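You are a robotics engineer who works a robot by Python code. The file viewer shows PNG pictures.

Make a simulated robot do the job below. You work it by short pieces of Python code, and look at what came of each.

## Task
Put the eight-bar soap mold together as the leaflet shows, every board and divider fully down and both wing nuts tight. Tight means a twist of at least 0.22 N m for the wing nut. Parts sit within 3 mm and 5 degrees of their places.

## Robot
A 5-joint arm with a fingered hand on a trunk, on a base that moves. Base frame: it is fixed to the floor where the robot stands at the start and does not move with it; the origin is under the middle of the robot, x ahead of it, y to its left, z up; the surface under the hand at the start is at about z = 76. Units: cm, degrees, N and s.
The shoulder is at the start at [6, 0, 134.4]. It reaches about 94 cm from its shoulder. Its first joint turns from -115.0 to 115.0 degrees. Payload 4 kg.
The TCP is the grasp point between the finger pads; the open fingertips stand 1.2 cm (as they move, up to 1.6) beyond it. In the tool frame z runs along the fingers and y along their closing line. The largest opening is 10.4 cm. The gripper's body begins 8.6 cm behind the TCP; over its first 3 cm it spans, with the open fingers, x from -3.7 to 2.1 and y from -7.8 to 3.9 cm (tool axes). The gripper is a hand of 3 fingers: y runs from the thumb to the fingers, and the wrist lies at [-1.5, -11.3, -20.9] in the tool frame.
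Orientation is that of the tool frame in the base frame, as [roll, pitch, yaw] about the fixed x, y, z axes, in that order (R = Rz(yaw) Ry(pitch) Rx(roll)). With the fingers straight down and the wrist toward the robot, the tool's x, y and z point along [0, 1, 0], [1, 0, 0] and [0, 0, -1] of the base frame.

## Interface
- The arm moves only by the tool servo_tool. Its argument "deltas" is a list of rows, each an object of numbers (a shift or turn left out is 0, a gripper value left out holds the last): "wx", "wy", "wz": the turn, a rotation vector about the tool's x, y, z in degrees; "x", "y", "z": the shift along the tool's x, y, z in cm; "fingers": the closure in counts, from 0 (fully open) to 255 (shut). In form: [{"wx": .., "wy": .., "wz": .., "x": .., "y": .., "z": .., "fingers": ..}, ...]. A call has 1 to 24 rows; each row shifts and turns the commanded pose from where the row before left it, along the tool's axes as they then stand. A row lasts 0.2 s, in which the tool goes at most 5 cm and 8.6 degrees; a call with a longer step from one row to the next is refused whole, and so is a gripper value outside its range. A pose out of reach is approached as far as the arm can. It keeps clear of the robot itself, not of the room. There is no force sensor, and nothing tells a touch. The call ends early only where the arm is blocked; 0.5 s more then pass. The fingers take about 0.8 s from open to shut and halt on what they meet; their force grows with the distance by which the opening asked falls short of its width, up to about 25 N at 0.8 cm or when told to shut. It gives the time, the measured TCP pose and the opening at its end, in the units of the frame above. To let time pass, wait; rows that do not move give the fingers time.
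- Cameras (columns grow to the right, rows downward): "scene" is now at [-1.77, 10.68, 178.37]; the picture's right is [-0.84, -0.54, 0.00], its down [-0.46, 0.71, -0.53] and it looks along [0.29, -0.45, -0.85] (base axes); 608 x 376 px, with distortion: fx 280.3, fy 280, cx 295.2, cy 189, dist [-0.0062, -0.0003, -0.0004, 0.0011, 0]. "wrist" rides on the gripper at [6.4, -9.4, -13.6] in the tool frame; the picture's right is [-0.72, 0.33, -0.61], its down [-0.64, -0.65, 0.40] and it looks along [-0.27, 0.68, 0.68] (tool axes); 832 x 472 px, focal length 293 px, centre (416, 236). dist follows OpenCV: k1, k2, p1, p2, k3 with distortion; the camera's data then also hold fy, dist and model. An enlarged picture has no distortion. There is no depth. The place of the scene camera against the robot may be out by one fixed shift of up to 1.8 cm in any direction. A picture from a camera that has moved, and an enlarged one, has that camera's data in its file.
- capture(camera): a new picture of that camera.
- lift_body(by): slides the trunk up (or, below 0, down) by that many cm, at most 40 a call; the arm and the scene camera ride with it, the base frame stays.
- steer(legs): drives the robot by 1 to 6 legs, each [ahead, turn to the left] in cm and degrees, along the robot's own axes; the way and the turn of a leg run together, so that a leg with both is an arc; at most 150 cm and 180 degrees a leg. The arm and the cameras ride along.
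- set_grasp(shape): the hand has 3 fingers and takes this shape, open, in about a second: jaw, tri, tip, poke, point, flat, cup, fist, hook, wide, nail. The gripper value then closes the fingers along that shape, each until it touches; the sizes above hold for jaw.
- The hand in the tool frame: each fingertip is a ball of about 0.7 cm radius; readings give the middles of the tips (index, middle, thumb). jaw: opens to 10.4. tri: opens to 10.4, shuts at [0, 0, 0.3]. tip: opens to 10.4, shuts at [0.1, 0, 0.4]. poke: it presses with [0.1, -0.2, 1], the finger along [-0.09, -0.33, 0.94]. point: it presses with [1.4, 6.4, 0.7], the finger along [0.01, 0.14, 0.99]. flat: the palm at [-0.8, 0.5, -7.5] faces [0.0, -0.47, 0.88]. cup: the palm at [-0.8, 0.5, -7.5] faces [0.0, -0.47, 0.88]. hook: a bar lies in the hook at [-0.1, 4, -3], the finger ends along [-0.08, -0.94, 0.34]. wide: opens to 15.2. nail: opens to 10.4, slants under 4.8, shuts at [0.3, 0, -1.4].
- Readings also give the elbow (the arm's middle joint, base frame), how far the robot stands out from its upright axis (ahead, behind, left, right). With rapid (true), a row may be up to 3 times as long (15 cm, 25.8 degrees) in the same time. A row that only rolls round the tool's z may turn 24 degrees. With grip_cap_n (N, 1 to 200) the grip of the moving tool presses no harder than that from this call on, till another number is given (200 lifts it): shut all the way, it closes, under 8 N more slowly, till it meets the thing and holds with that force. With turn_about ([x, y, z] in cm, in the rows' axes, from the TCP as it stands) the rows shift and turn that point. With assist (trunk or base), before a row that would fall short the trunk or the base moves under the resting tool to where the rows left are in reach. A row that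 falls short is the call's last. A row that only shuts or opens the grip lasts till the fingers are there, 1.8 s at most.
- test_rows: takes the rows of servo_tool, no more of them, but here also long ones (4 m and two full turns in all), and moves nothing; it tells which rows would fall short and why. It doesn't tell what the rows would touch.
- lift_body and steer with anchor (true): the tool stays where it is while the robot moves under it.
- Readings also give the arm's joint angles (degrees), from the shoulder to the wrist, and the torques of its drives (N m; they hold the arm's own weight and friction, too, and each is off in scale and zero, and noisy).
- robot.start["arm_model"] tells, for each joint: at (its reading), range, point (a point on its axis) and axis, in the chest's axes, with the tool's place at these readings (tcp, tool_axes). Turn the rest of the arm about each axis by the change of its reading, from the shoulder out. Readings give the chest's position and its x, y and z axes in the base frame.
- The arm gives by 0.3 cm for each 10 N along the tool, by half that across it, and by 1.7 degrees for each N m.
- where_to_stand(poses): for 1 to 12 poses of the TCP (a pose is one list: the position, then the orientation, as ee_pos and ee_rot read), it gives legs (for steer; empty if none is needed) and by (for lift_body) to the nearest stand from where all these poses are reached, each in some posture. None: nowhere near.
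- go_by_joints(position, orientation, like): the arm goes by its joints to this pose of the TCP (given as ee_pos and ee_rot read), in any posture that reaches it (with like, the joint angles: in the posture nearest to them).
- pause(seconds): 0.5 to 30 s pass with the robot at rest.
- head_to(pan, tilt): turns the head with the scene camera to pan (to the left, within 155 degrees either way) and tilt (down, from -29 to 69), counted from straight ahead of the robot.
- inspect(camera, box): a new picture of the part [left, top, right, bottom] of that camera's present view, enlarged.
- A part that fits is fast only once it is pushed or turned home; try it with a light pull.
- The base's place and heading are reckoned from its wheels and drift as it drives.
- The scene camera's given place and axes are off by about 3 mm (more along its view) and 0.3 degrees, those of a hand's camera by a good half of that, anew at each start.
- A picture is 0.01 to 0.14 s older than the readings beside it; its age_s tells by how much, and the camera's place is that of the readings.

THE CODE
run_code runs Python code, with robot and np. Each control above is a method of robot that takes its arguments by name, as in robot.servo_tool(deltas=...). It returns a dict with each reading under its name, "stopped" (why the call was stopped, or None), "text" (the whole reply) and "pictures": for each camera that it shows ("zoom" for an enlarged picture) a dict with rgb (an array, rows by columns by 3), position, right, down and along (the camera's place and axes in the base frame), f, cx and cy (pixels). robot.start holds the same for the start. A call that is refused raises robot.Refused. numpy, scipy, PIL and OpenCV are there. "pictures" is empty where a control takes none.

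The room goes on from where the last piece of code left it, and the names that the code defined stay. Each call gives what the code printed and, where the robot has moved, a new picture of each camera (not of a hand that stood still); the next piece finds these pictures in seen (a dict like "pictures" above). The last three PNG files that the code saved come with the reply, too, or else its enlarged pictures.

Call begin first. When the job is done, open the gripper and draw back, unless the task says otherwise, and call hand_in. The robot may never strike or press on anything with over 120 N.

Request:
begin()

```text
The code runs in /workdir/runs/start0.
clock: 0.0
ee_pos: [40.0, -19.82, 102.26]
ee_rot: [151.4, -2.2, 56.4]
grip_width: 10.36
shape: jaw
fingertips: [[0.54, 5.79, 0.31], [-1.13, 5.9, 0.38], [0.01, -5.91, 0.2]]
joint angles: [32.6, 58.7, 0.0, 146.2, 0.0, -90.5, 2.4]
joint torques: [-0.96, -13.41, -0.1, 1.82, 0.04, -1.06, 0.1]
elbow: [32.32, -17.0, 148.6]
trunk travel left (down, up): [-85.7, 13.3]
robot x, y, heading: [-0.23, -0.19, -0.1]
stands out: [46.0, 28.6, 32.6, 32.6]
chest position: [-0.01, -0.06, 134.3]
chest axes: [[1.0, 0.0, 0.0], [0.0, 1.0, 0.0], [0.0, 0.0, 1.0]]
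head pan, tilt: [-57.4, 58.0]
at 0 s; pictures: scene, wrist
```

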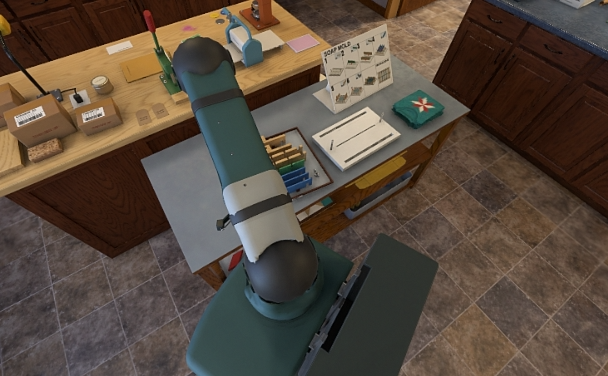

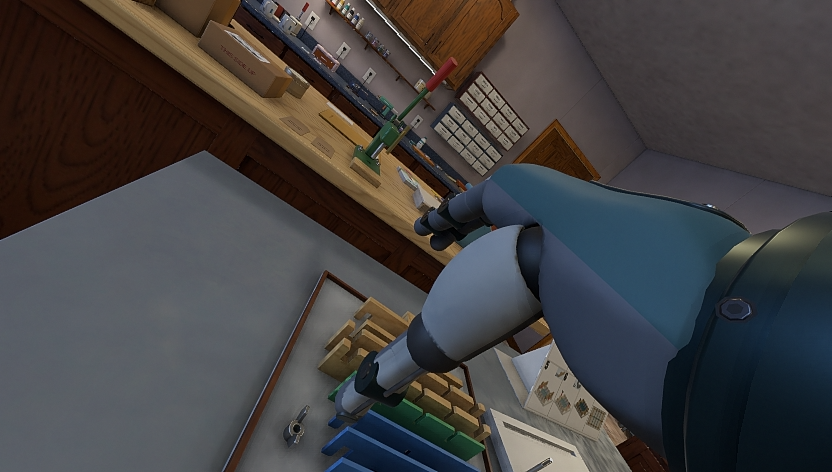

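```python
print(robot.start.keys())
print(robot.start['arm_model'])
from PIL import Image
def sv(p,name):
    Image.fromarray(p['rgb']).save(name)
r=robot.inspect(camera='scene',box=[310,20,410,120]); p=r['pictures']['zoom']; print(r['text']); print({k:v for k,v in p.items() if k!='rgb'}, p['rgb'].shape)
r=robot.inspect(camera='scene',box=[300,95,420,185])
r=robot.inspect(camera='scene',box=[240,115,350,215])
```

```text
dict_keys(['stopped', 'text', 'clock', 'ee_pos', 'ee_rot', 'grip_width', 'shape', 'fingertips', 'joint angles', 'joint torques', 'elbow', 'trunk travel left (down, up)', 'robot x, y, heading', 'stands out', 'chest position', 'chest axes', 'head pan, tilt', 'pictures', 'arm_model'])
{'at': [32.59, 58.71, 0.0, 146.22, 0.0, -90.53, 2.43], 'range': [[-112.0, 112.0], [-18.0, 155.0], [0.0, 0.0], [2.0, 147.0], [0.0, 0.0], [-115.0, 115.0], [-172.0, 172.0]], 'point': [[6.0, 0.0, -9.99], [6.0, 0.0, 0.01], [13.33, -4.69, 5.29], [32.07, -16.67, 14.44], [30.89, -15.91, 2.57], [22.33, -10.44, -19.3], [27.7, -13.87, -22.19]], 'axis': [[0.0, 0.0, -1.0], [0.5386, 0.8426, 0.0], [0.0, 0.0, 0.0], [0.5386, 0.8426, 0.0], [0.0, 0.0, 0.0], [0.5386, 0.8426, 0.0], [0.7673, -0.4905, -0.4131]], 'slides': [False, False, False, False, False, False, False], 'tcp': [40.08, -19.82, -32.17], 'tool_axes': [[0.5529, 0.8324, 0.0387], [0.7212, -0.5013, 0.478], [0.4173, -0.2364, -0.8775]]}
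3.76 times; it has an f, cx and cy of its own
{'position': array([ -1.77,  10.68, 178.37]), 'right': array([-0.8427, -0.5384,  0.    ]), 'down': array([-0.4566,  0.7145, -0.5301]), 'along': array([ 0.2854, -0.4467, -0.8479]), 'f': 1053.5, 'cx': 60.4, 'cy': 636.9, 'age_s': 0.12} (378, 608, 3)
at 0 s; pictures: 002_zoom.png, 003_zoom.png, 004_zoom.png
```

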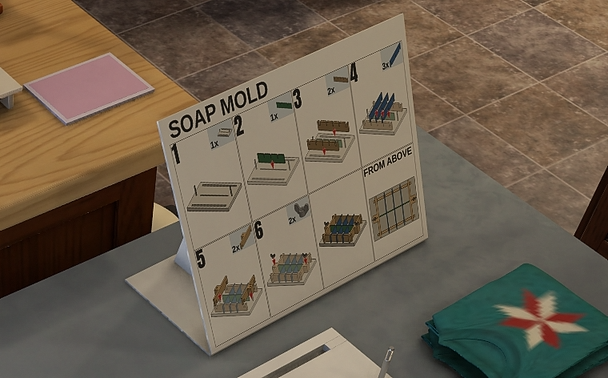

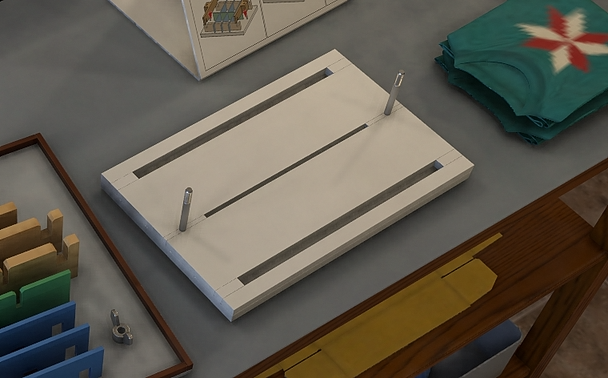

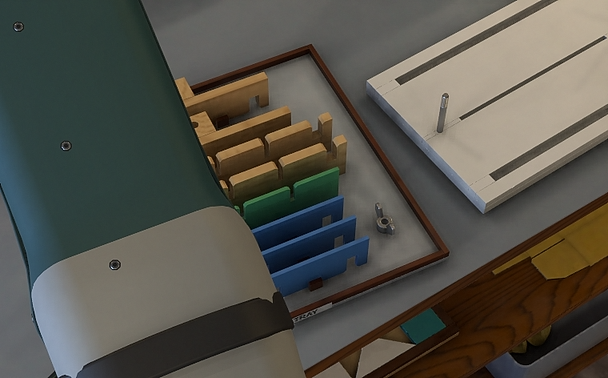

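```python
r=robot.inspect(camera='scene',box=[322,38,362,78])
r=robot.inspect(camera='scene',box=[355,22,397,64])
r=robot.inspect(camera='scene',box=[325,68,372,113])
```

```text
at 0 s; pictures: 005_zoom.png, 006_zoom.png, 007_zoom.png
```

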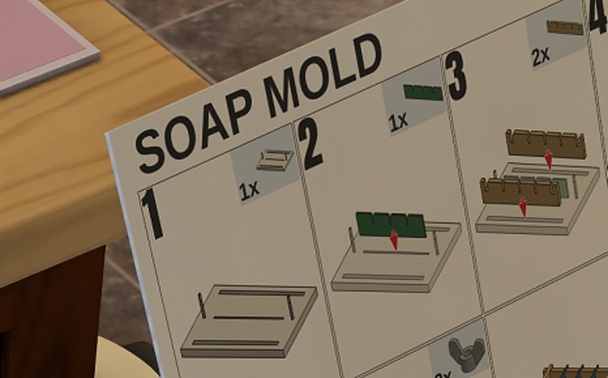

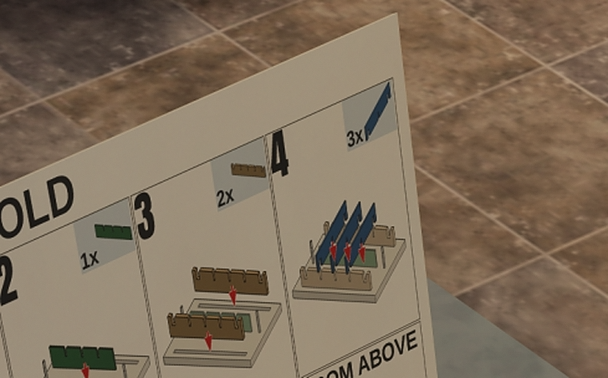

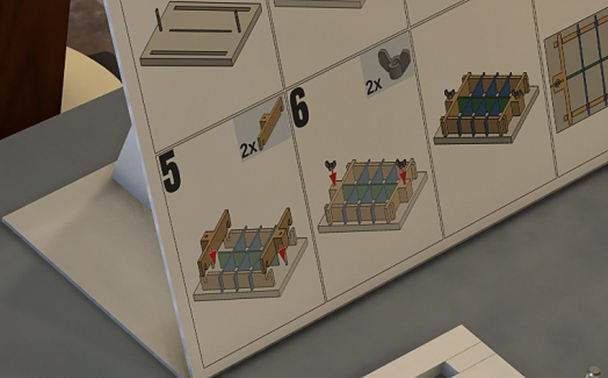

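```python
import time, cv2
from scipy.spatial.transform import Rotation as Ro
from scipy.optimize import least_squares
np.set_printoptions(precision=3,suppress=True,linewidth=150)
S0=robot.start['pictures']['scene']; print({k:v for k,v in S0.items() if k!='rgb'})
W0=robot.start['pictures']['wrist']; print({k:v for k,v in W0.items() if k!='rgb'})
def ray(p,u,v):
    fx=p['f']; fy=p.get('fy',fx)
    if p.get('dist') is not None and np.any(p['dist']):
        K=np.array([[fx,0,p['cx']],[0,fy,p['cy']],[0,0,1.]])
        x,y=cv2.undistortPoints(np.array([[[u,v]]],float),K,np.array(p['dist'],float))[0,0]
    else:
        x,y=(u-p['cx'])/fx,(v-p['cy'])/fy
    d=np.array(p['right'])*x+np.array(p['down'])*y+np.array(p['along'])
    return np.array(p['position'],float),d/np.linalg.norm(d)
def onz(p,u,v,z):
    o,d=ray(p,u,v); return o+d*(z-o[2])/d[2]
def proj(p,P):
    P=np.atleast_2d(P)-np.array(p['position'])
    c=np.stack([P@p['right'],P@p['down'],P@p['along']],1)
    fx=p['f']; fy=p.get('fy',fx)
    if p.get('dist') is not None and np.any(p['dist']):
        K=np.array([[fx,0,p['cx']],[0,fy,p['cy']],[0,0,1.]])
        return cv2.projectPoints(c,np.zeros(3),np.zeros(3),K,np.array(p['dist'],float))[0][:,0]
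    return np.stack([c[:,0]/c[:,2]*fx+p['cx'],c[:,1]/c[:,2]*fy+p['cy']],1)
def tri(obs):
    A=np.zeros((3,3));b=np.zeros(3)
    for p,u,v in obs:
        o,d=ray(p,u,v); M=np.eye(3)-np.outer(d,d); A+=M; b+=M@o
    X=np.linalg.solve(A,b)
    return X,[float(np.linalg.norm(np.cross(X-ray(*o)[0],ray(*o)[1]))) for o in obs]
for n,(u,v) in dict(nl=(192,271),fl=(141,160),nr=(470,110),base=(357,138),tray=(290,165)).items(): print(n,onz(S0,u,v,76))
r=robot.inspect(camera='scene',box=[358,62,398,102])
```

```text
{'position': array([ -1.77,  10.68, 178.37]), 'right': array([-0.843, -0.538,  0.   ]), 'down': array([-0.457,  0.715, -0.53 ]), 'along': array([ 0.285, -0.447, -0.848]), 'f': 280.3, 'cx': 295.2, 'cy': 189.0, 'fy': 280.0, 'dist': array([-0.006, -0.   , -0.   ,  0.001,  0.   ]), 'model': 'radial', 'age_s': 0.12}
{'position': array([ 31.22,  -6.47, 109.75]), 'right': array([-0.418, -0.617,  0.667]), 'down': array([-0.657, -0.301, -0.691]), 'along': array([ 0.627, -0.727, -0.28 ]), 'f': 292.6, 'cx': 416.0, 'cy': 236.0, 'age_s': 0.095}
nl [45.412  6.8   76.   ]
fl [101.274 -18.181  76.   ]
nr [ -18.116 -133.643   76.   ]
base [ 23.141 -84.07   76.   ]
tray [ 41.626 -52.843  76.   ]
at 0 s; pictures: 008_zoom.png
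```

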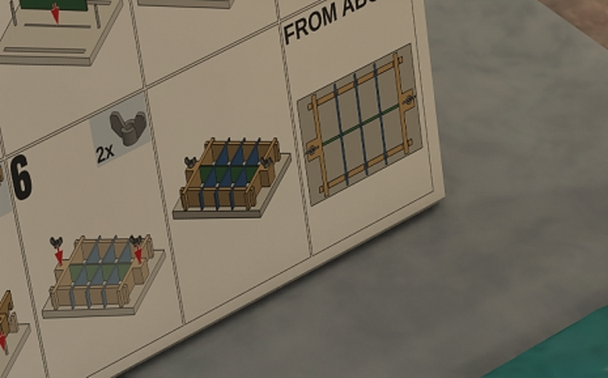

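```python
AM=robot.start['arm_model']
def fk_chest(q):
    T=np.eye(4); T[:3,:3]=np.array(AM['tool_axes']).T; T[:3,3]=AM['tcp']
    for i in range(6,-1,-1):
        a=np.array(AM['axis'][i]);
        if not a.any(): continue
        R=Ro.from_rotvec(a/np.linalg.norm(a)*np.radians(q[i]-AM['at'][i])).as_matrix(); p=np.array(AM['point'][i])
        M=np.eye(4); M[:3,:3]=R; M[:3,3]=p-R@p
        T=M@T
    return T
print(fk_chest(AM['at']))
print(Ro.from_euler('xyz',robot.start['ee_rot'],degrees=True).as_matrix())
Rt=np.array(AM['tool_axes']).T
print('roll axis in tool',Rt.T@np.array(AM['axis'][6]),'pt',Rt.T@(np.array(AM['point'][6])-AM['tcp']),'wrist',Rt.T@(np.array(AM['point'][5])-AM['tcp']))
print(np.linalg.norm(np.array(AM['point'][3])-AM['point'][1]),np.linalg.norm(np.array(AM['point'][5])-AM['point'][3]))
print(fk_chest([0,0,0,0,0,0,0]))
ims=[]
for pan in [0,90,150,-150,-100]:
    r=robot.head_to(pan=pan,tilt=69)
    p=robot.capture(camera='scene')['pictures']['scene']; ims.append(p['rgb']); print(pan,p['position'])
ims.append(np.zeros_like(ims[0]))
Image.fromarray(np.vstack([np.hstack(ims[0:2]),np.hstack(ims[2:4]),np.hstack(ims[4:6])])).save('around.png')
```

```text
[[  0.553   0.721   0.417  40.08 ]
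 [  0.832  -0.501  -0.236 -19.82 ]
 [  0.039   0.478  -0.877 -32.17 ]
 [  0.      0.      0.      1.   ]]
[[ 0.553  0.721  0.417]
 [ 0.832 -0.501 -0.237]
 [ 0.038  0.478 -0.877]]
roll axis in tool [-0.     0.602  0.799] pt [ -1.506  -7.141 -15.33 ] wrist [ -1.508 -11.352 -20.918]
34.1432086951417 35.666063702068385
[[-0.    -0.799  0.602  9.525]
 [ 1.    -0.     0.     1.507]
 [-0.     0.602  0.799 92.955]
 [ 0.     0.     0.     1.   ]]
0 [  0.26  17.28 177.05]
90 [ -5.98  23.55 177.05]
150 [-11.41  20.42 177.05]
-150 [-11.4   14.16 177.04]
-100 [ -7.08  11.14 177.04]
at 11 s; pictures: scene, wrist, around.png
```

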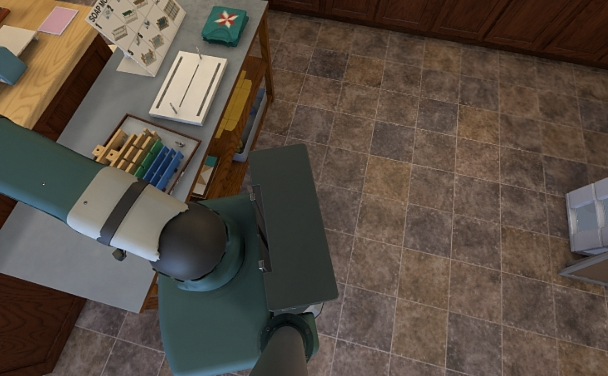

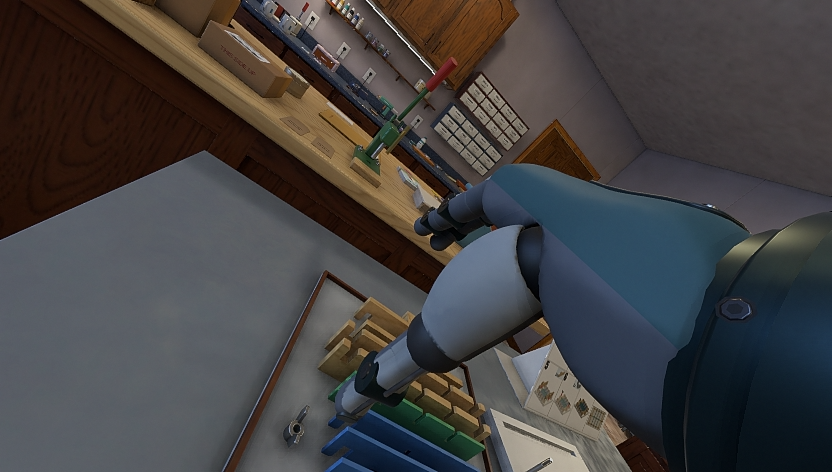

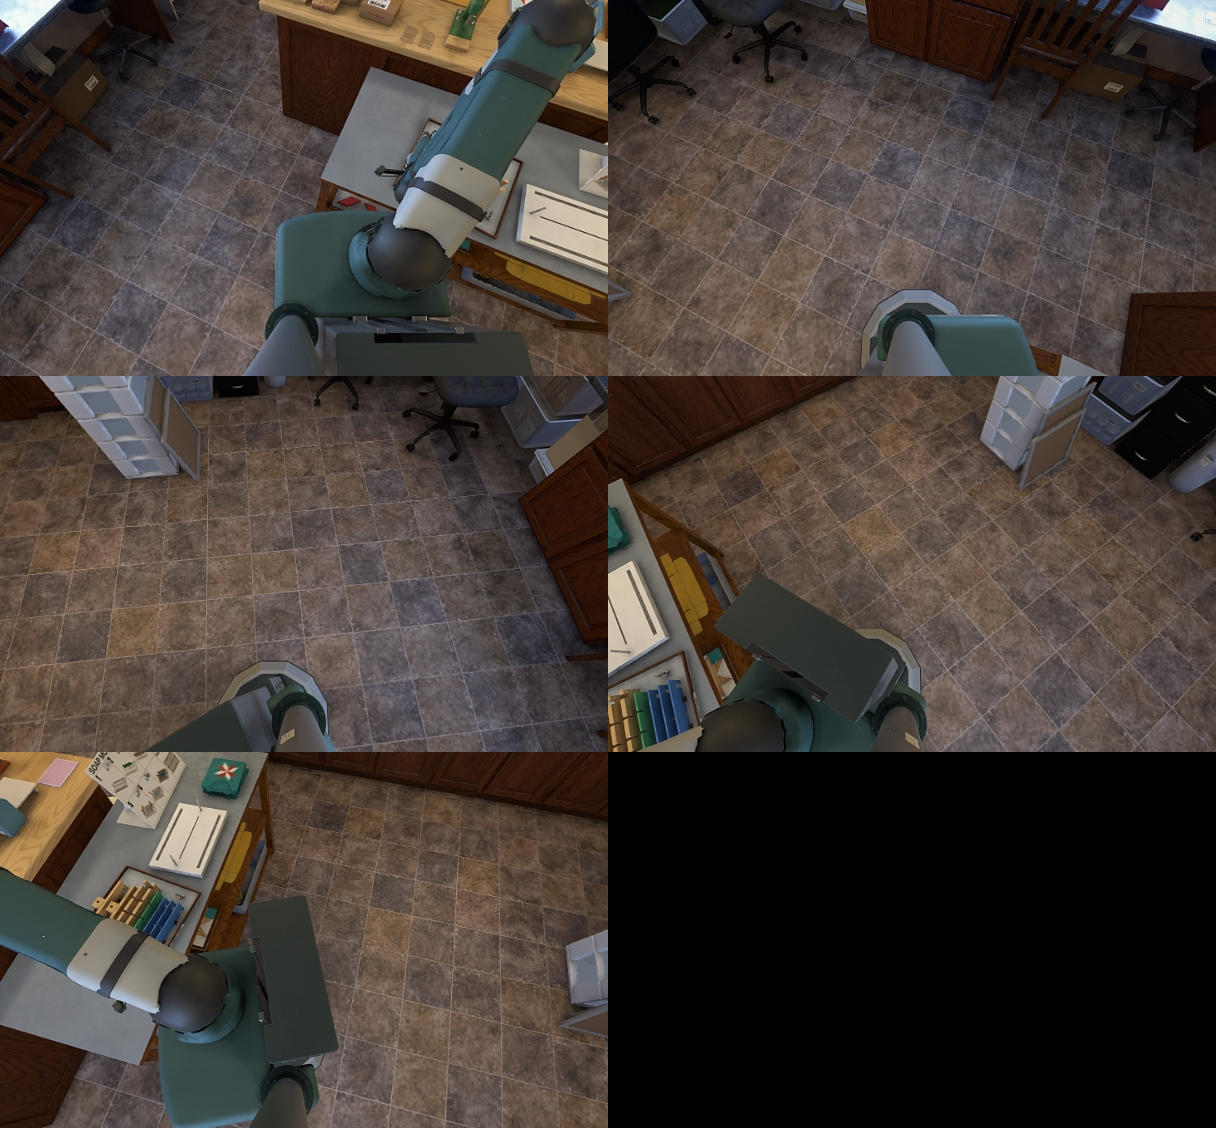

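```python
ST={}
def upd(r):
    global ST
    if 'ee_pos' in r: ST=r
    return r
def pose(r=None):
    r=r or ST
    T=np.eye(4); T[:3,:3]=Ro.from_euler('xyz',r['ee_rot'],degrees=True).as_matrix(); T[:3,3]=r['ee_pos']; return T
def chest(r=None):
    r=r or ST
    T=np.eye(4); T[:3,:3]=np.array(r['chest axes']).T; T[:3,3]=r['chest position']; return T
def fk(q,C=None):
    return (chest() if C is None else C)@fk_chest(q)
def show(r=None):
    r=r or ST
    print('t',r['clock'],'pos',r['ee_pos'],'rot',r['ee_rot'],'w',r['grip_width'],'q',r['joint angles'],'tq',r['joint torques'],'base',r['robot x, y, heading'],'chest',r['chest position'],'stopped',r['stopped'])
def rows_between(Ts,fingers=None):
    rows=[]
    for A,B in zip(Ts[:-1],Ts[1:]):
        D=np.linalg.inv(A)@B; w=Ro.from_matrix(D[:3,:3]).as_rotvec(degrees=True)
        d=dict(wx=w[0],wy=w[1],wz=w[2],x=D[0,3],y=D[1,3],z=D[2,3]); d={k:float(v) for k,v in d.items()}
        if fingers is not None: d['fingers']=fingers
        rows.append(d)
    return rows
def send(rows,**kw):
    for i in range(0,len(rows),24):
        r=upd(robot.servo_tool(deltas=rows[i:i+24],**kw))
        if r['stopped']: print('STOPPED',r['stopped']); return r
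    return r
def goq(q1,step=3.0,astep=5.0):
    q0=np.array(ST['joint angles']); q1=np.array(q1,float)
    n=1
    while True:
        Ts=[fk(q0+(q1-q0)*s) for s in np.linspace(0,1,n+1)]
        rows=rows_between(Ts)
        if all(np.linalg.norm([d['x'],d['y'],d['z']])<=step and np.linalg.norm([d['wx'],d['wy'],d['wz']])<=astep for d in rows): break
        n+=1
    return send(rows)
r=upd(robot.head_to(pan=-57,tilt=60)); show(); print(r['text'])
q=list(ST['joint angles']); q[0]=-10
r=goq(q); show(); print(r['text']); print(fk(ST['joint angles']),pose())
r=robot.inspect(camera='scene',box=[235,110,345,205])
```

```text
t 13.0 pos [40.01, -19.82, 102.26] rot [151.4, -2.2, 56.4] w 10.36 q [32.6, 58.7, 0.0, 146.2, 0.0, -90.5, 2.4] tq [-0.44, -13.39, -0.18, 1.86, 0.04, -1.02, 0.11] base [-0.23, -0.19, -0.1] chest [-0.01, -0.06, 134.3] stopped None
clock: 13.0
ee_pos: [40.01, -19.82, 102.26]
ee_rot: [151.4, -2.2, 56.4]
grip_width: 10.36
shape: jaw
fingertips: [[0.54, 5.79, 0.31], [-1.13, 5.9, 0.38], [0.01, -5.91, 0.2]]
joint angles: [32.6, 58.7, 0.0, 146.2, 0.0, -90.5, 2.4]
joint torques: [-0.44, -13.39, -0.18, 1.86, 0.04, -1.02, 0.11]
elbow: [32.32, -17.0, 148.6]
trunk travel left (down, up): [-85.7, 13.3]
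robot x, y, heading: [-0.23, -0.19, -0.1]
stands out: [46.0, 28.6, 32.6, 32.6]
chest position: [-0.01, -0.06, 134.3]
chest axes: [[1.0, 0.0, 0.0], [0.0, 1.0, 0.0], [0.0, 0.0, 1.0]]
head pan, tilt: [-57.0, 59.9]
t 15.5 pos [44.53, 8.57, 102.11] rot [151.4, -2.2, 99.2] w 10.36 q [-10.2, 58.7, 0.0, 146.3, 0.0, -90.7, 2.4] tq [-0.78, -13.51, 0.18, 2.1, 0.06, -1.02, 0.01] base [-0.23, -0.19, -0.1] chest [0.01, -0.09, 134.3] stopped None
clock: 15.5
ee_pos: [44.53, 8.57, 102.11]
ee_rot: [151.4, -2.2, 99.2]
grip_width: 10.36
shape: jaw
fingertips: [[0.54, 5.79, 0.31], [-1.13, 5.9, 0.38], [0.01, -5.91, 0.2]]
joint angles: [-10.2, 58.7, 0.0, 146.3, 0.0, -90.7, 2.4]
joint torques: [-0.78, -13.51, 0.18, 2.1, 0.06, -1.02, 0.01]
elbow: [36.55, 5.37, 148.81]
joints allow a turn about the tool's z of: [0.0, 0.0]
trunk travel left (down, up): [-85.7, 13.3]
robot x, y, heading: [-0.23, -0.19, -0.1]
stands out: [51.0, 28.6, 32.6, 32.6]
chest position: [0.01, -0.09, 134.3]
chest axes: [[1.0, 0.0, -0.0002], [0.0, 1.0, 0.0002], [0.0002, -0.0002, 1.0]]
head pan, tilt: [-57.0, 59.9]
[[ -0.16    0.869   0.468  44.456]
 [  0.986   0.122   0.11    8.517]
 [  0.038   0.479  -0.877 102.177]
 [  0.      0.      0.      1.   ]] [[ -0.16    0.87    0.467  44.53 ]
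 [  0.986   0.122   0.11    8.57 ]
 [  0.038   0.478  -0.877 102.11 ]
 [  0.      0.      0.      1.   ]]
at 15 s; pictures: scene, wrist, 022_zoom.png
```

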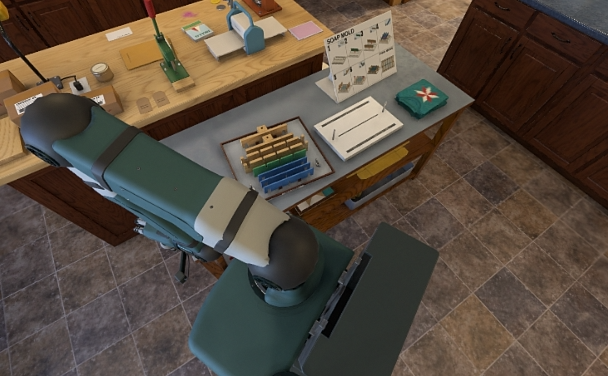

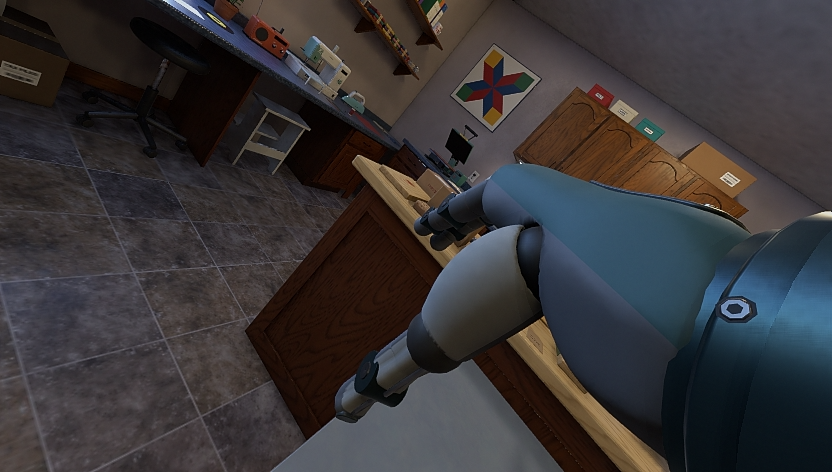

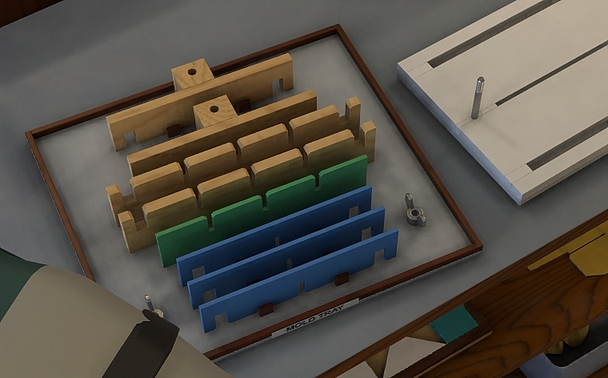

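```python
def zoom(cam,box,name=None):
    p=robot.inspect(camera=cam,box=[float(b) for b in box])['pictures']['zoom']
    return p
def zoomat(cam,P,w,base=None):
    b=base or robot.capture(camera=cam)['pictures'][cam]
    u,v=proj(b,P)[0]; H,W=b['rgb'].shape[:2]; h=w*H/W
    u=np.clip(u,w/2,W-w/2); v=np.clip(v,h/2,H-h/2)
    return zoom(cam,[u-w/2,v-h/2,u+w/2,v+h/2])
def grid(p,name,sc=2,box=None,step=20,pts=None,segs=None):
    im=p['rgb']; 
    if box is None: box=[0,0,im.shape[1],im.shape[0]]
    x0,y0,x1,y1=[int(b) for b in box]
    im=cv2.resize(np.ascontiguousarray(im[y0:y1,x0:x1]),None,fx=sc,fy=sc,interpolation=cv2.INTER_CUBIC)
    f=lambda u,v:((u-x0+.5)*sc-.5,(v-y0+.5)*sc-.5)
    fi=lambda u,v:tuple(int(round(a*16)) for a in f(u,v))
    if step:
        for x in range((x0//step+1)*step,x1,step):
            X=int(round(f(x,0)[0])); cv2.line(im,(X,0),(X,6),(255,255,0),1); cv2.putText(im,str(x),(X-10,18),cv2.FONT_HERSHEY_SIMPLEX,.35,(255,255,0),1)
        for y in range((y0//step+1)*step,y1,step):
            Y=int(round(f(0,y)[1])); cv2.line(im,(0,Y),(6,Y),(255,255,0),1); cv2.putText(im,str(y),(8,Y+4),cv2.FONT_HERSHEY_SIMPLEX,.35,(255,255,0),1)
    if pts is not None:
        for u,v in proj(p,pts): 
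            if abs(u)<5000 and abs(v)<5000: cv2.circle(im,fi(u,v),40,(255,0,0),1,cv2.LINE_AA,4)
    if segs is not None:
        for s in segs:
            c=s[2] if len(s)>2 else (255,0,0)
            a,b=proj(p,np.array([s[0],s[1]]))
            if np.abs(a).max()<5000 and np.abs(b).max()<5000: cv2.line(im,fi(*a),fi(*b),c,1,cv2.LINE_AA,4)
    if name: Image.fromarray(im).save(name)
    return im
A_tray=zoomat('scene',[42,-52,79],100); A_base=zoomat('scene',[23,-83,78],100)
grid(A_tray,'a1.png'); grid(A_base,'a2.png')
```

```text
at 15 s; pictures: a1.png, a2.png
```

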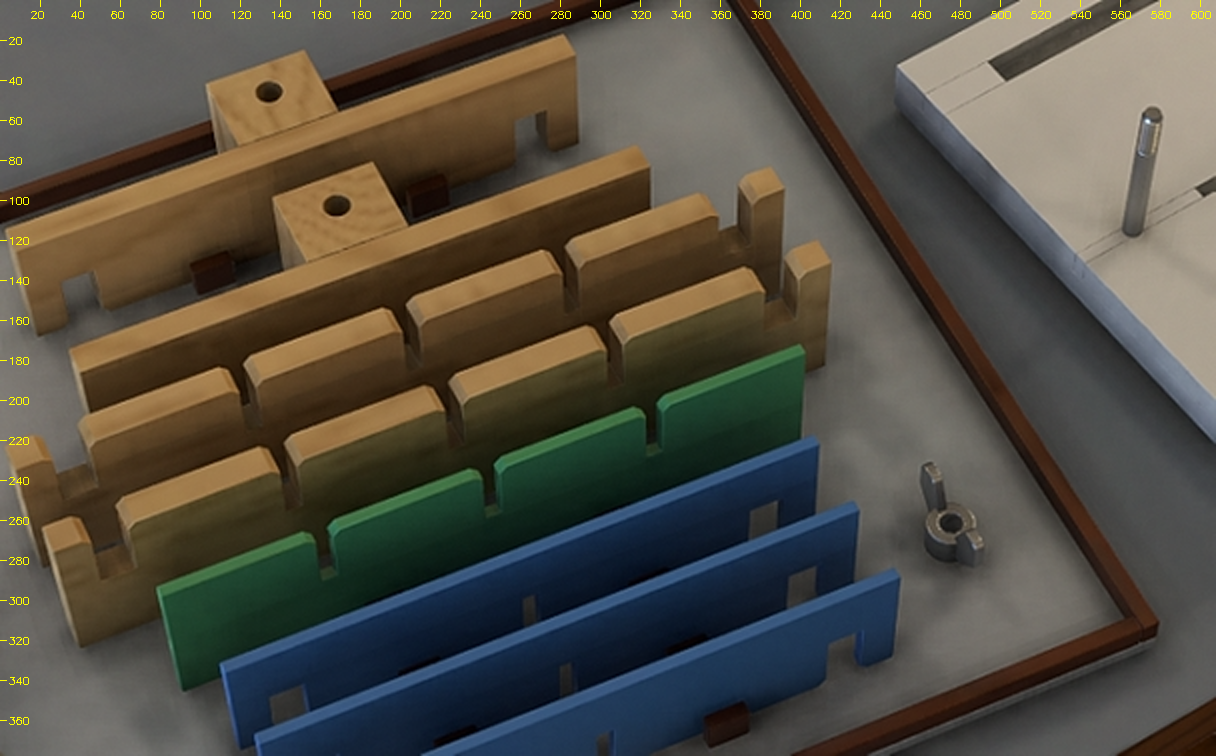

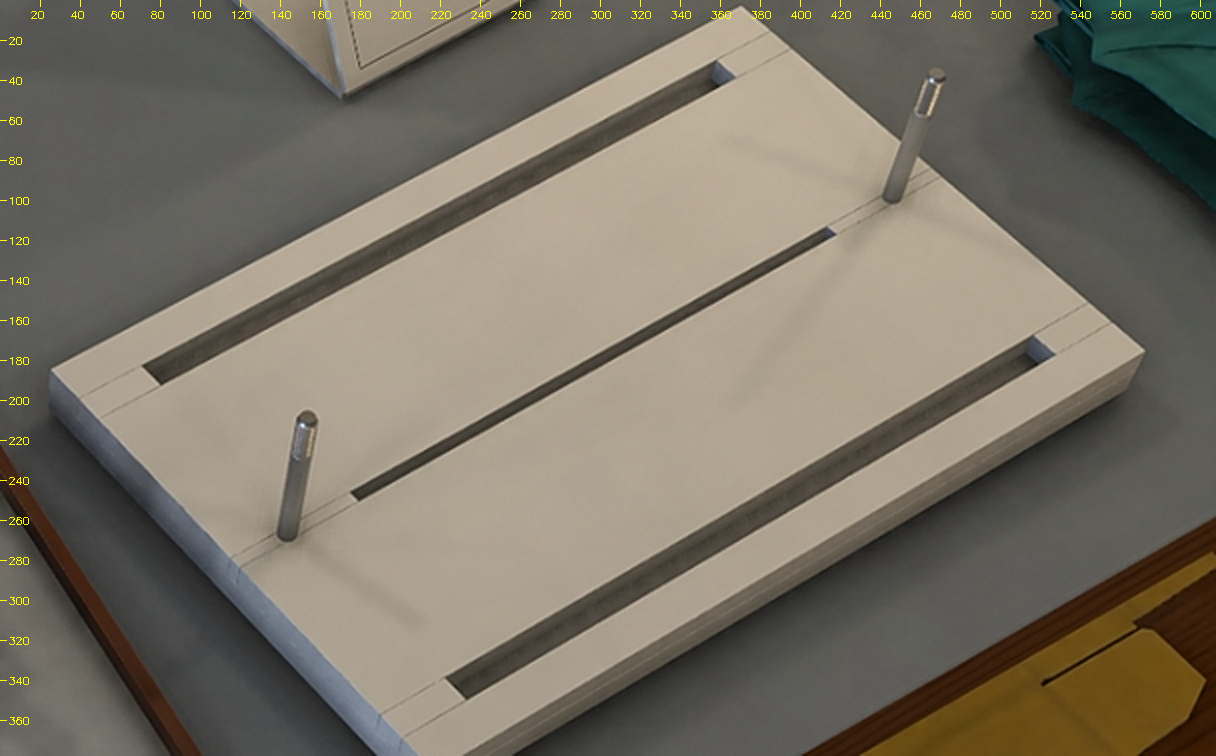

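```python
def height(p,bot,top,z0):
    B=onz(p,*bot,z0); o,d=ray(p,*top)
    t=np.dot(B[:2]-o[:2],d[:2])/np.dot(d[:2],d[:2]); return B,(o+t*d)
print(height(A_base,(25,204),(26,185),76), height(A_base,(564,194),(572,175),76))
zt=78.2
P={k:onz(A_base,*v,zt) for k,v in dict(c1=(26,185),c2=(371,3),c3=(572,175),s1=(143.5,267),s2=(446,98),g1a=(71,183),g1b=(80,192),g1c=(359,30),g1d=(367,38.5),g2a=(175,246),g2b=(179.5,250),g2c=(415,113),g2d=(418.5,116.5),g3a=(222,339),g3b=(233,349),g3c=(517,168),g3d=(527.5,177)).items()}
c=(P['s1']+P['s2'])/2; u=P['s1']-P['s2']; print('studs',np.linalg.norm(u)); u/=np.linalg.norm(u); n=np.cross(u,[0,0,1]); print(c,u,n,np.degrees(np.arctan2(n[1],n[0])))
for k,v in P.items(): print(k,(v-c)@u,(v-c)@n)
print(height(A_base,(143.5,267),(153.5,208),zt))
print('tray')
z0=76.3
for nm,b,t in [('green',(91.5,344),(80,296)),('side',(40,323),(27,274)),('end',(19,167),(6,123)),('end r',(289,73),(288,27)),('blue',(446,327),(450,288)),('side r',(412,182),(415,131))]:
    print(nm,height(A_tray,b,t,z0))
for nm,a,b,z in [('green',(79,294),(401,174),81.5),('blue1',(110,332),(408,220),81.5),('blue2',(127,368),(428,252),81.5),('side1',(25,268),(413,126),81.5),('side2',(5,228),(390,90),81.5),('end1',(36,179),(322,78),81.5),('end2',(4,118),(285,22),81.5)]:
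    a=onz(A_tray,*a,z);b=onz(A_tray,*b,z); m=(a+b)/2; d=a-b; print(nm,m,np.linalg.norm(d),np.degrees(np.arctan2(d[1],d[0]))-90,(m-c)@u,(m-c)@n)
```

```text
(array([ 41.256, -71.401,  76.   ]), array([ 41.294, -71.381,  78.152])) (array([  5.954, -95.613,  76.   ]), array([  6.026, -95.608,  78.112]))
studs 31.018384196881968
[ 23.646 -83.464  78.2  ] [0.383 0.924 0.   ] [ 0.924 -0.383  0.   ] -22.50092351506977
c1 17.94512506494664 11.64698274893155
c2 -17.937776484545914 11.626451058697208
c3 -17.878542707519333 -11.672784054301479
s1 15.509192098440991 -3.258643382855457e-15
s2 -15.509192098440979 -2.1798268957855583e-15
g1a 14.929636025137155 9.829222102706304
g1b 14.914621229591491 8.691151834269446
g1c -14.950139994336343 9.791566336932547
g1d -14.825867250316637 8.67183067066836
g2a 12.254568127998045 0.26209183508586037
g2b 12.220801130639575 -0.23943951268477182
g2c -12.31124741669341 0.18823230978534633
g2d -12.278975846645169 -0.2542186713937686
g3a 14.98640351281472 -8.620499388431575
g3b 14.910112309376167 -9.785758257812173
g3c -14.853424483366245 -8.708900943872665
g3d -14.86008672169461 -9.854567117809799
(array([ 29.581, -69.135,  78.2  ]), array([ 29.613, -69.122,  84.698]))
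tray
green (array([ 48.188, -34.006,  76.3  ]), array([ 48.203, -33.989,  82.357]))
side (array([ 52.348, -33.42 ,  76.3  ]), array([ 52.327, -33.446,  82.384]))
end (array([ 62.382, -43.675,  76.3  ]), array([ 62.457, -43.587,  81.45 ]))
end r (array([ 50.461, -62.517,  76.3  ]), array([ 50.419, -62.546,  81.448]))
blue (array([ 27.868, -48.937,  76.3  ]), array([ 27.864, -48.94 ,  81.209]))
side r (array([ 36.742, -58.656,  76.3  ]), array([ 36.749, -58.652,  82.227]))
green [ 42.309 -44.885  81.5  ] 24.527326825776036 -32.00311324180667 42.784079883935036 2.4788993220649553
blue1 [ 39.204 -42.629  81.5  ] 22.37961734659891 -32.20710591381595 43.68003277344929 -1.2534957139886524
blue2 [ 36.56  -41.002  81.5  ] 22.42955475165584 -31.97562377458373 44.17143281996041 -4.31900627176734
side1 [ 45.332 -46.836  81.5  ] 29.86968392174159 -32.04232660478823 42.13832331386656 6.0186462995921675
side2 [ 48.591 -48.785  81.5  ] 29.95305738403966 -32.12793248393693 41.58519178145709 9.774951024704762
end1 [ 51.44  -50.198  81.5  ] 22.44126143261143 -32.14946097903571 41.36987006965482 12.94747687574676
end2 [ 56.851 -53.324  81.5  ] 22.421649333567956 -32.288501142803426 40.552653141167475 19.14382456371255
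at 15 s; pictures: none, as the robot has not moved
```

```python
IDX=[0,1,3,5,6]
LO=np.array([AM['range'][i][0] for i in IDX]); HI=np.array([AM['range'][i][1] for i in IDX])
def q7(x):
    q=np.zeros(7); q[IDX]=x; return q
def ik(T,q0=None,C=None,free=None,pt=(0,0,0),wf=1e-3):
    """pose T; free = world axis about which the orientation may deviate; pt = tool point held exactly"""
    q0=np.array(ST['joint angles'] if q0 is None else q0,float); C=chest() if C is None else C
    pt=np.append(pt,1.)
    def res(x):
        F=C@fk_chest(q7(x)); e=Ro.from_matrix(F[:3,:3]@T[:3,:3].T).as_rotvec(degrees=True)
        if free is not None:
            a=np.array(free,float); a/=np.linalg.norm(a); e=e-(1-wf)*a*(a@e)
        return np.r_[((F-T)@pt)[:3]*30,e]
    s=least_squares(res,np.clip(q0[IDX],LO+.01,HI-.01),bounds=(LO,HI))
    q=q7(s.x); F=C@fk_chest(q)
    return q,np.linalg.norm(((F-T)@pt)[:3]),Ro.from_matrix(F[:3,:3]@T[:3,:3].T).as_rotvec(degrees=True)
def Rz(a): return Ro.from_euler('z',a,degrees=True).as_matrix()
def Rx(a): return Ro.from_euler('x',a,degrees=True).as_matrix()
def Ry(a): return Ro.from_euler('y',a,degrees=True).as_matrix()
def mk(R,p):
    T=np.eye(4); T[:3,:3]=R; T[:3,3]=p; return T
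inv=np.linalg.inv
RD=np.array([[0,1,0],[1,0,0],[0,0,-1.]]).T
def down(az,lean=0,tilt=0): return Rz(az)@RD@Ry(lean)@Rx(tilt)
def dirv(a): return np.array([np.cos(np.radians(a)),np.sin(np.radians(a)),0])
def wrap(a): return (a+180)%360-180
def drive_to(x,y,h,rev=None):
    x0,y0,h0=ST['robot x, y, heading']; d=np.hypot(x-x0,y-y0); a=np.degrees(np.arctan2(y-y0,x-x0))
    cf=abs(wrap(a-h0))+abs(wrap(h-a)); cb=abs(wrap(a+180-h0))+abs(wrap(h-a-180))
    if rev is None: rev=cb<cf
    if rev: a+=180; d=-d
    legs=[[0,wrap(a-h0)],[d,0],[0,wrap(h-a)]]
    legs=[[float(l[0]),float(l[1])] for l in legs if abs(l[0])+abs(l[1])>0.05]
    print('legs',np.round(legs,1).tolist())
    r=upd(robot.steer(legs=legs)); 
    if r['stopped']: print('STOPPED',r['stopped'])
    return r
NT=dirv(-24.3); EDGE=38.6
cB=np.array([23.646,-83.464,78.2]); azB=-22.5
j1=cB-58*dirv(azB)+1.5*dirv(azB-90); ctr=j1-6*dirv(-114)
print(ctr,EDGE-ctr@NT)
r=drive_to(ctr[0],ctr[1],-114); show()
r=upd(robot.head_to(pan=75,tilt=62))
```

```text
[-28.073 -57.173  78.2  ] 40.65800383964521
legs [[0.0, -115.9], [63.4, 0.0], [0.0, 2.0]]
t 24.4 pos [-40.77, -99.63, 102.24] rot [151.5, -2.1, -15.7] w 10.36 q [-10.1, 58.7, 0.0, 146.2, 0.0, -90.5, 2.4] tq [-0.8, -13.44, 0.45, 1.83, 0.02, -0.95, 0.15] base [-29.63, -55.57, -115.1] chest [-29.82, -55.71, 134.23] stopped None
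at 27 s; pictures: scene, wrist
```

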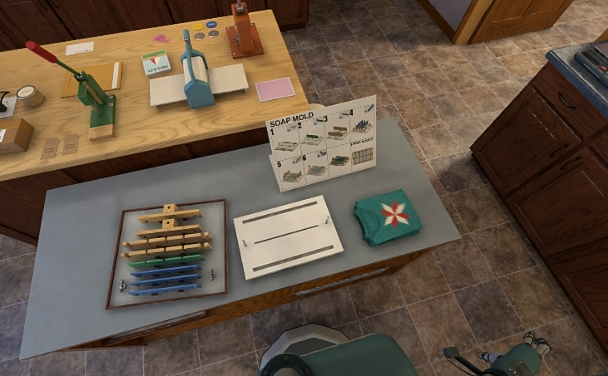

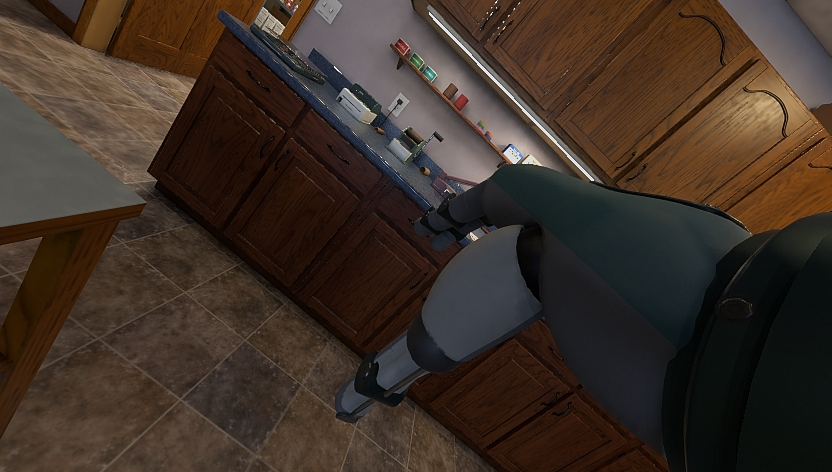

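```python
B0=seen['scene']
L1=zoom('scene',[262,92,382,192])
L2=zoom('scene',[272,148,332,192]); L3=zoom('scene',[322,138,382,182])
Image.fromarray(np.vstack([grid(L2,None,2,step=0),grid(L3,None,2,step=0)])).save('l.png')
B_tray=zoom('scene',[105,198,235,305]); grid(B_tray,'t.png')
B_base=zoom('scene',[228,192,350,283]); grid(B_base,'b.png')
```

```text
at 27 s; pictures: l.png, t.png, b.png
```

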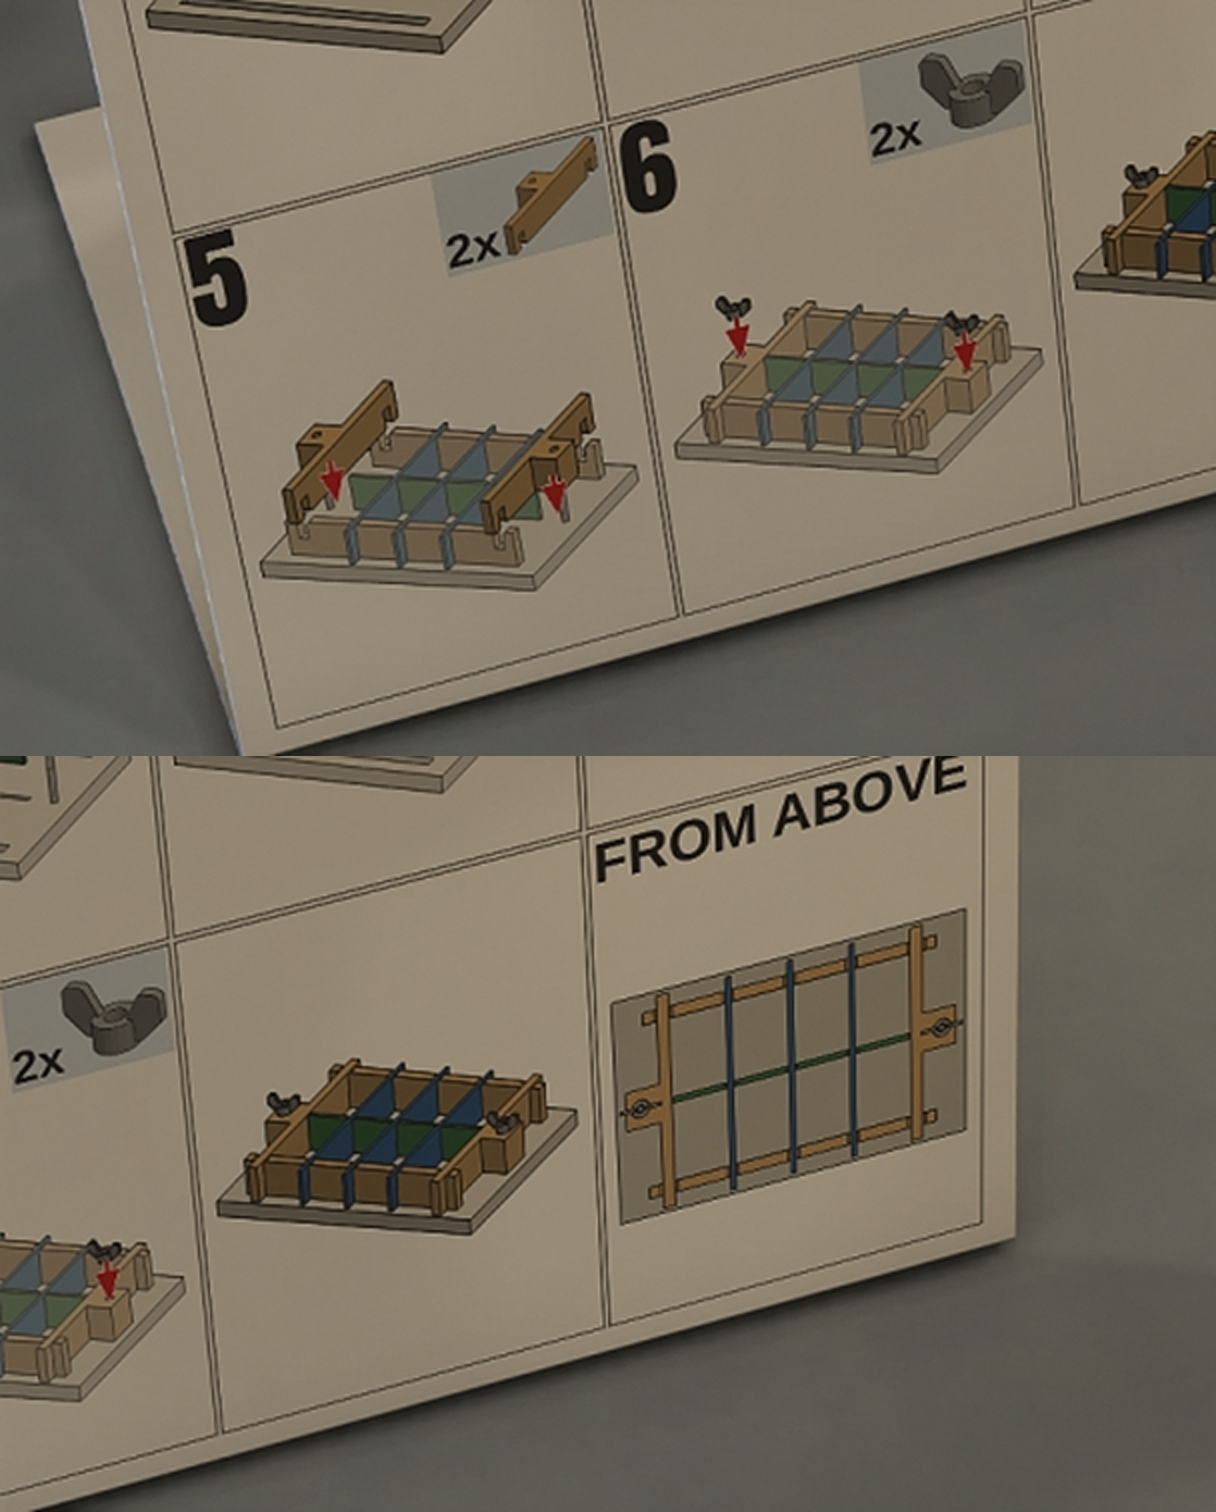

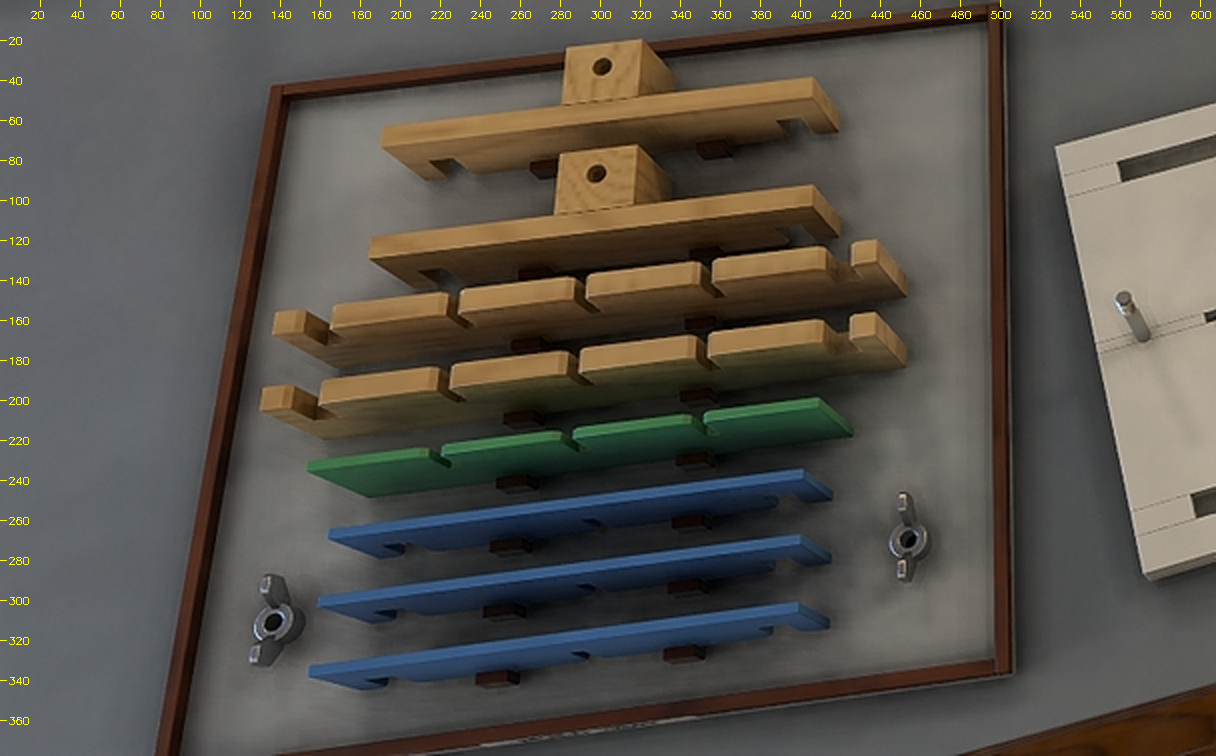

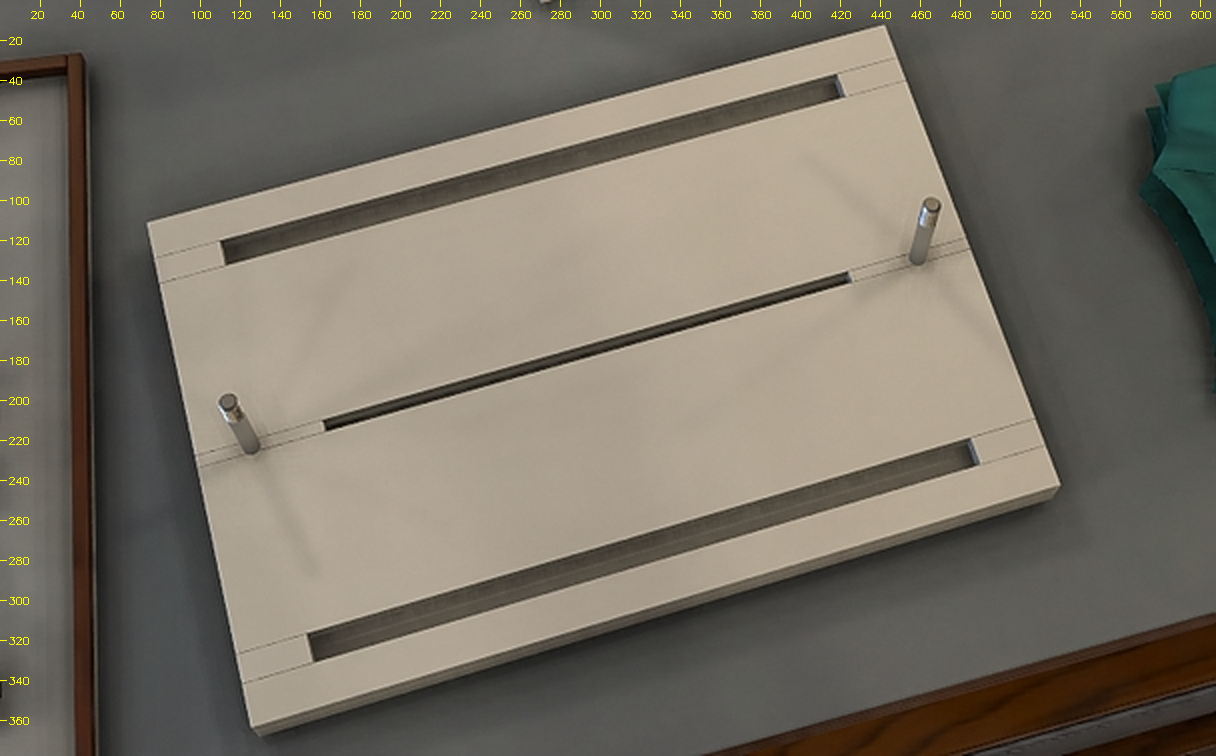

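```python
def fing(v,cap=None,n=1):
    kw={} if cap is None else dict(grip_cap_n=cap)
    return upd(robot.servo_tool(deltas=[dict(fingers=int(v))]*n,**kw))
for q in ([-10,58.7,0,146,0,-90,2.4],[-10,30,0,130,0,-70,-90],[-10,30,0,130,0,-70,90]):
    print(q,fk(q)[:3,3],fk(q)[:3,:3].T.round(2).tolist())
r=goq([-10,30,0,130,0,-70,90]); show(); print(r['text'])
r=upd(robot.head_to(pan=-10,tilt=45))
```

```text
[-10, 58.7, 0, 146, 0, -90, 2.4] [-40.807 -99.58  102.103] [[0.96, -0.27, 0.04], [-0.26, -0.84, 0.47], [-0.1, -0.46, -0.88]]
[-10, 30, 0, 130, 0, -70, -90] [ -50.948 -117.505  128.391] [[-0.0, 0.0, -1.0], [0.62, -0.79, -0.0], [-0.79, -0.62, -0.0]]
[-10, 30, 0, 130, 0, -70, 90] [ -44.141 -119.323  131.404] [[0.0, -0.0, 1.0], [-0.93, -0.38, -0.0], [0.38, -0.93, 0.0]]
t 31.2 pos [-43.94, -119.39, 131.55] rot [-39.1, -89.9, 151.3] w 10.36 q [-10.2, 29.6, 0.0, 130.1, 0.0, -69.7, 90.2] tq [0.04, -13.17, 0.04, -3.28, 0.02, -1.19, -0.05] base [-29.62, -55.56, -115.2] chest [-29.7, -55.61, 134.42] stopped None
clock: 31.2
ee_pos: [-43.94, -119.39, 131.55]
ee_rot: [-39.1, -89.9, 151.3]
grip_width: 10.36
shape: jaw
fingertips: [[0.54, 5.79, 0.31], [-1.13, 5.9, 0.38], [0.01, -5.91, 0.2]]
joint angles: [-10.2, 29.6, 0.0, 130.1, 0.0, -69.7, 90.2]
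joint torques: [0.04, -13.17, 0.04, -3.28, 0.02, -1.19, -0.05]
elbow: [-37.15, -80.51, 162.14]
joints allow a turn about the tool's z of: [10.0, -10.0]
trunk travel left (down, up): [-85.7, 13.3]
robot x, y, heading: [-29.62, -55.56, -115.2]
stands out: [69.3, 28.6, 32.6, 32.6]
chest position: [-29.7, -55.61, 134.42]
chest axes: [[-0.4219, -0.9066, -0.0001], [0.9066, -0.4219, -0.0001], [0.0001, -0.0001, 1.0]]
head pan, tilt: [74.9, 62.0]
at 33 s; pictures: scene, wrist
```

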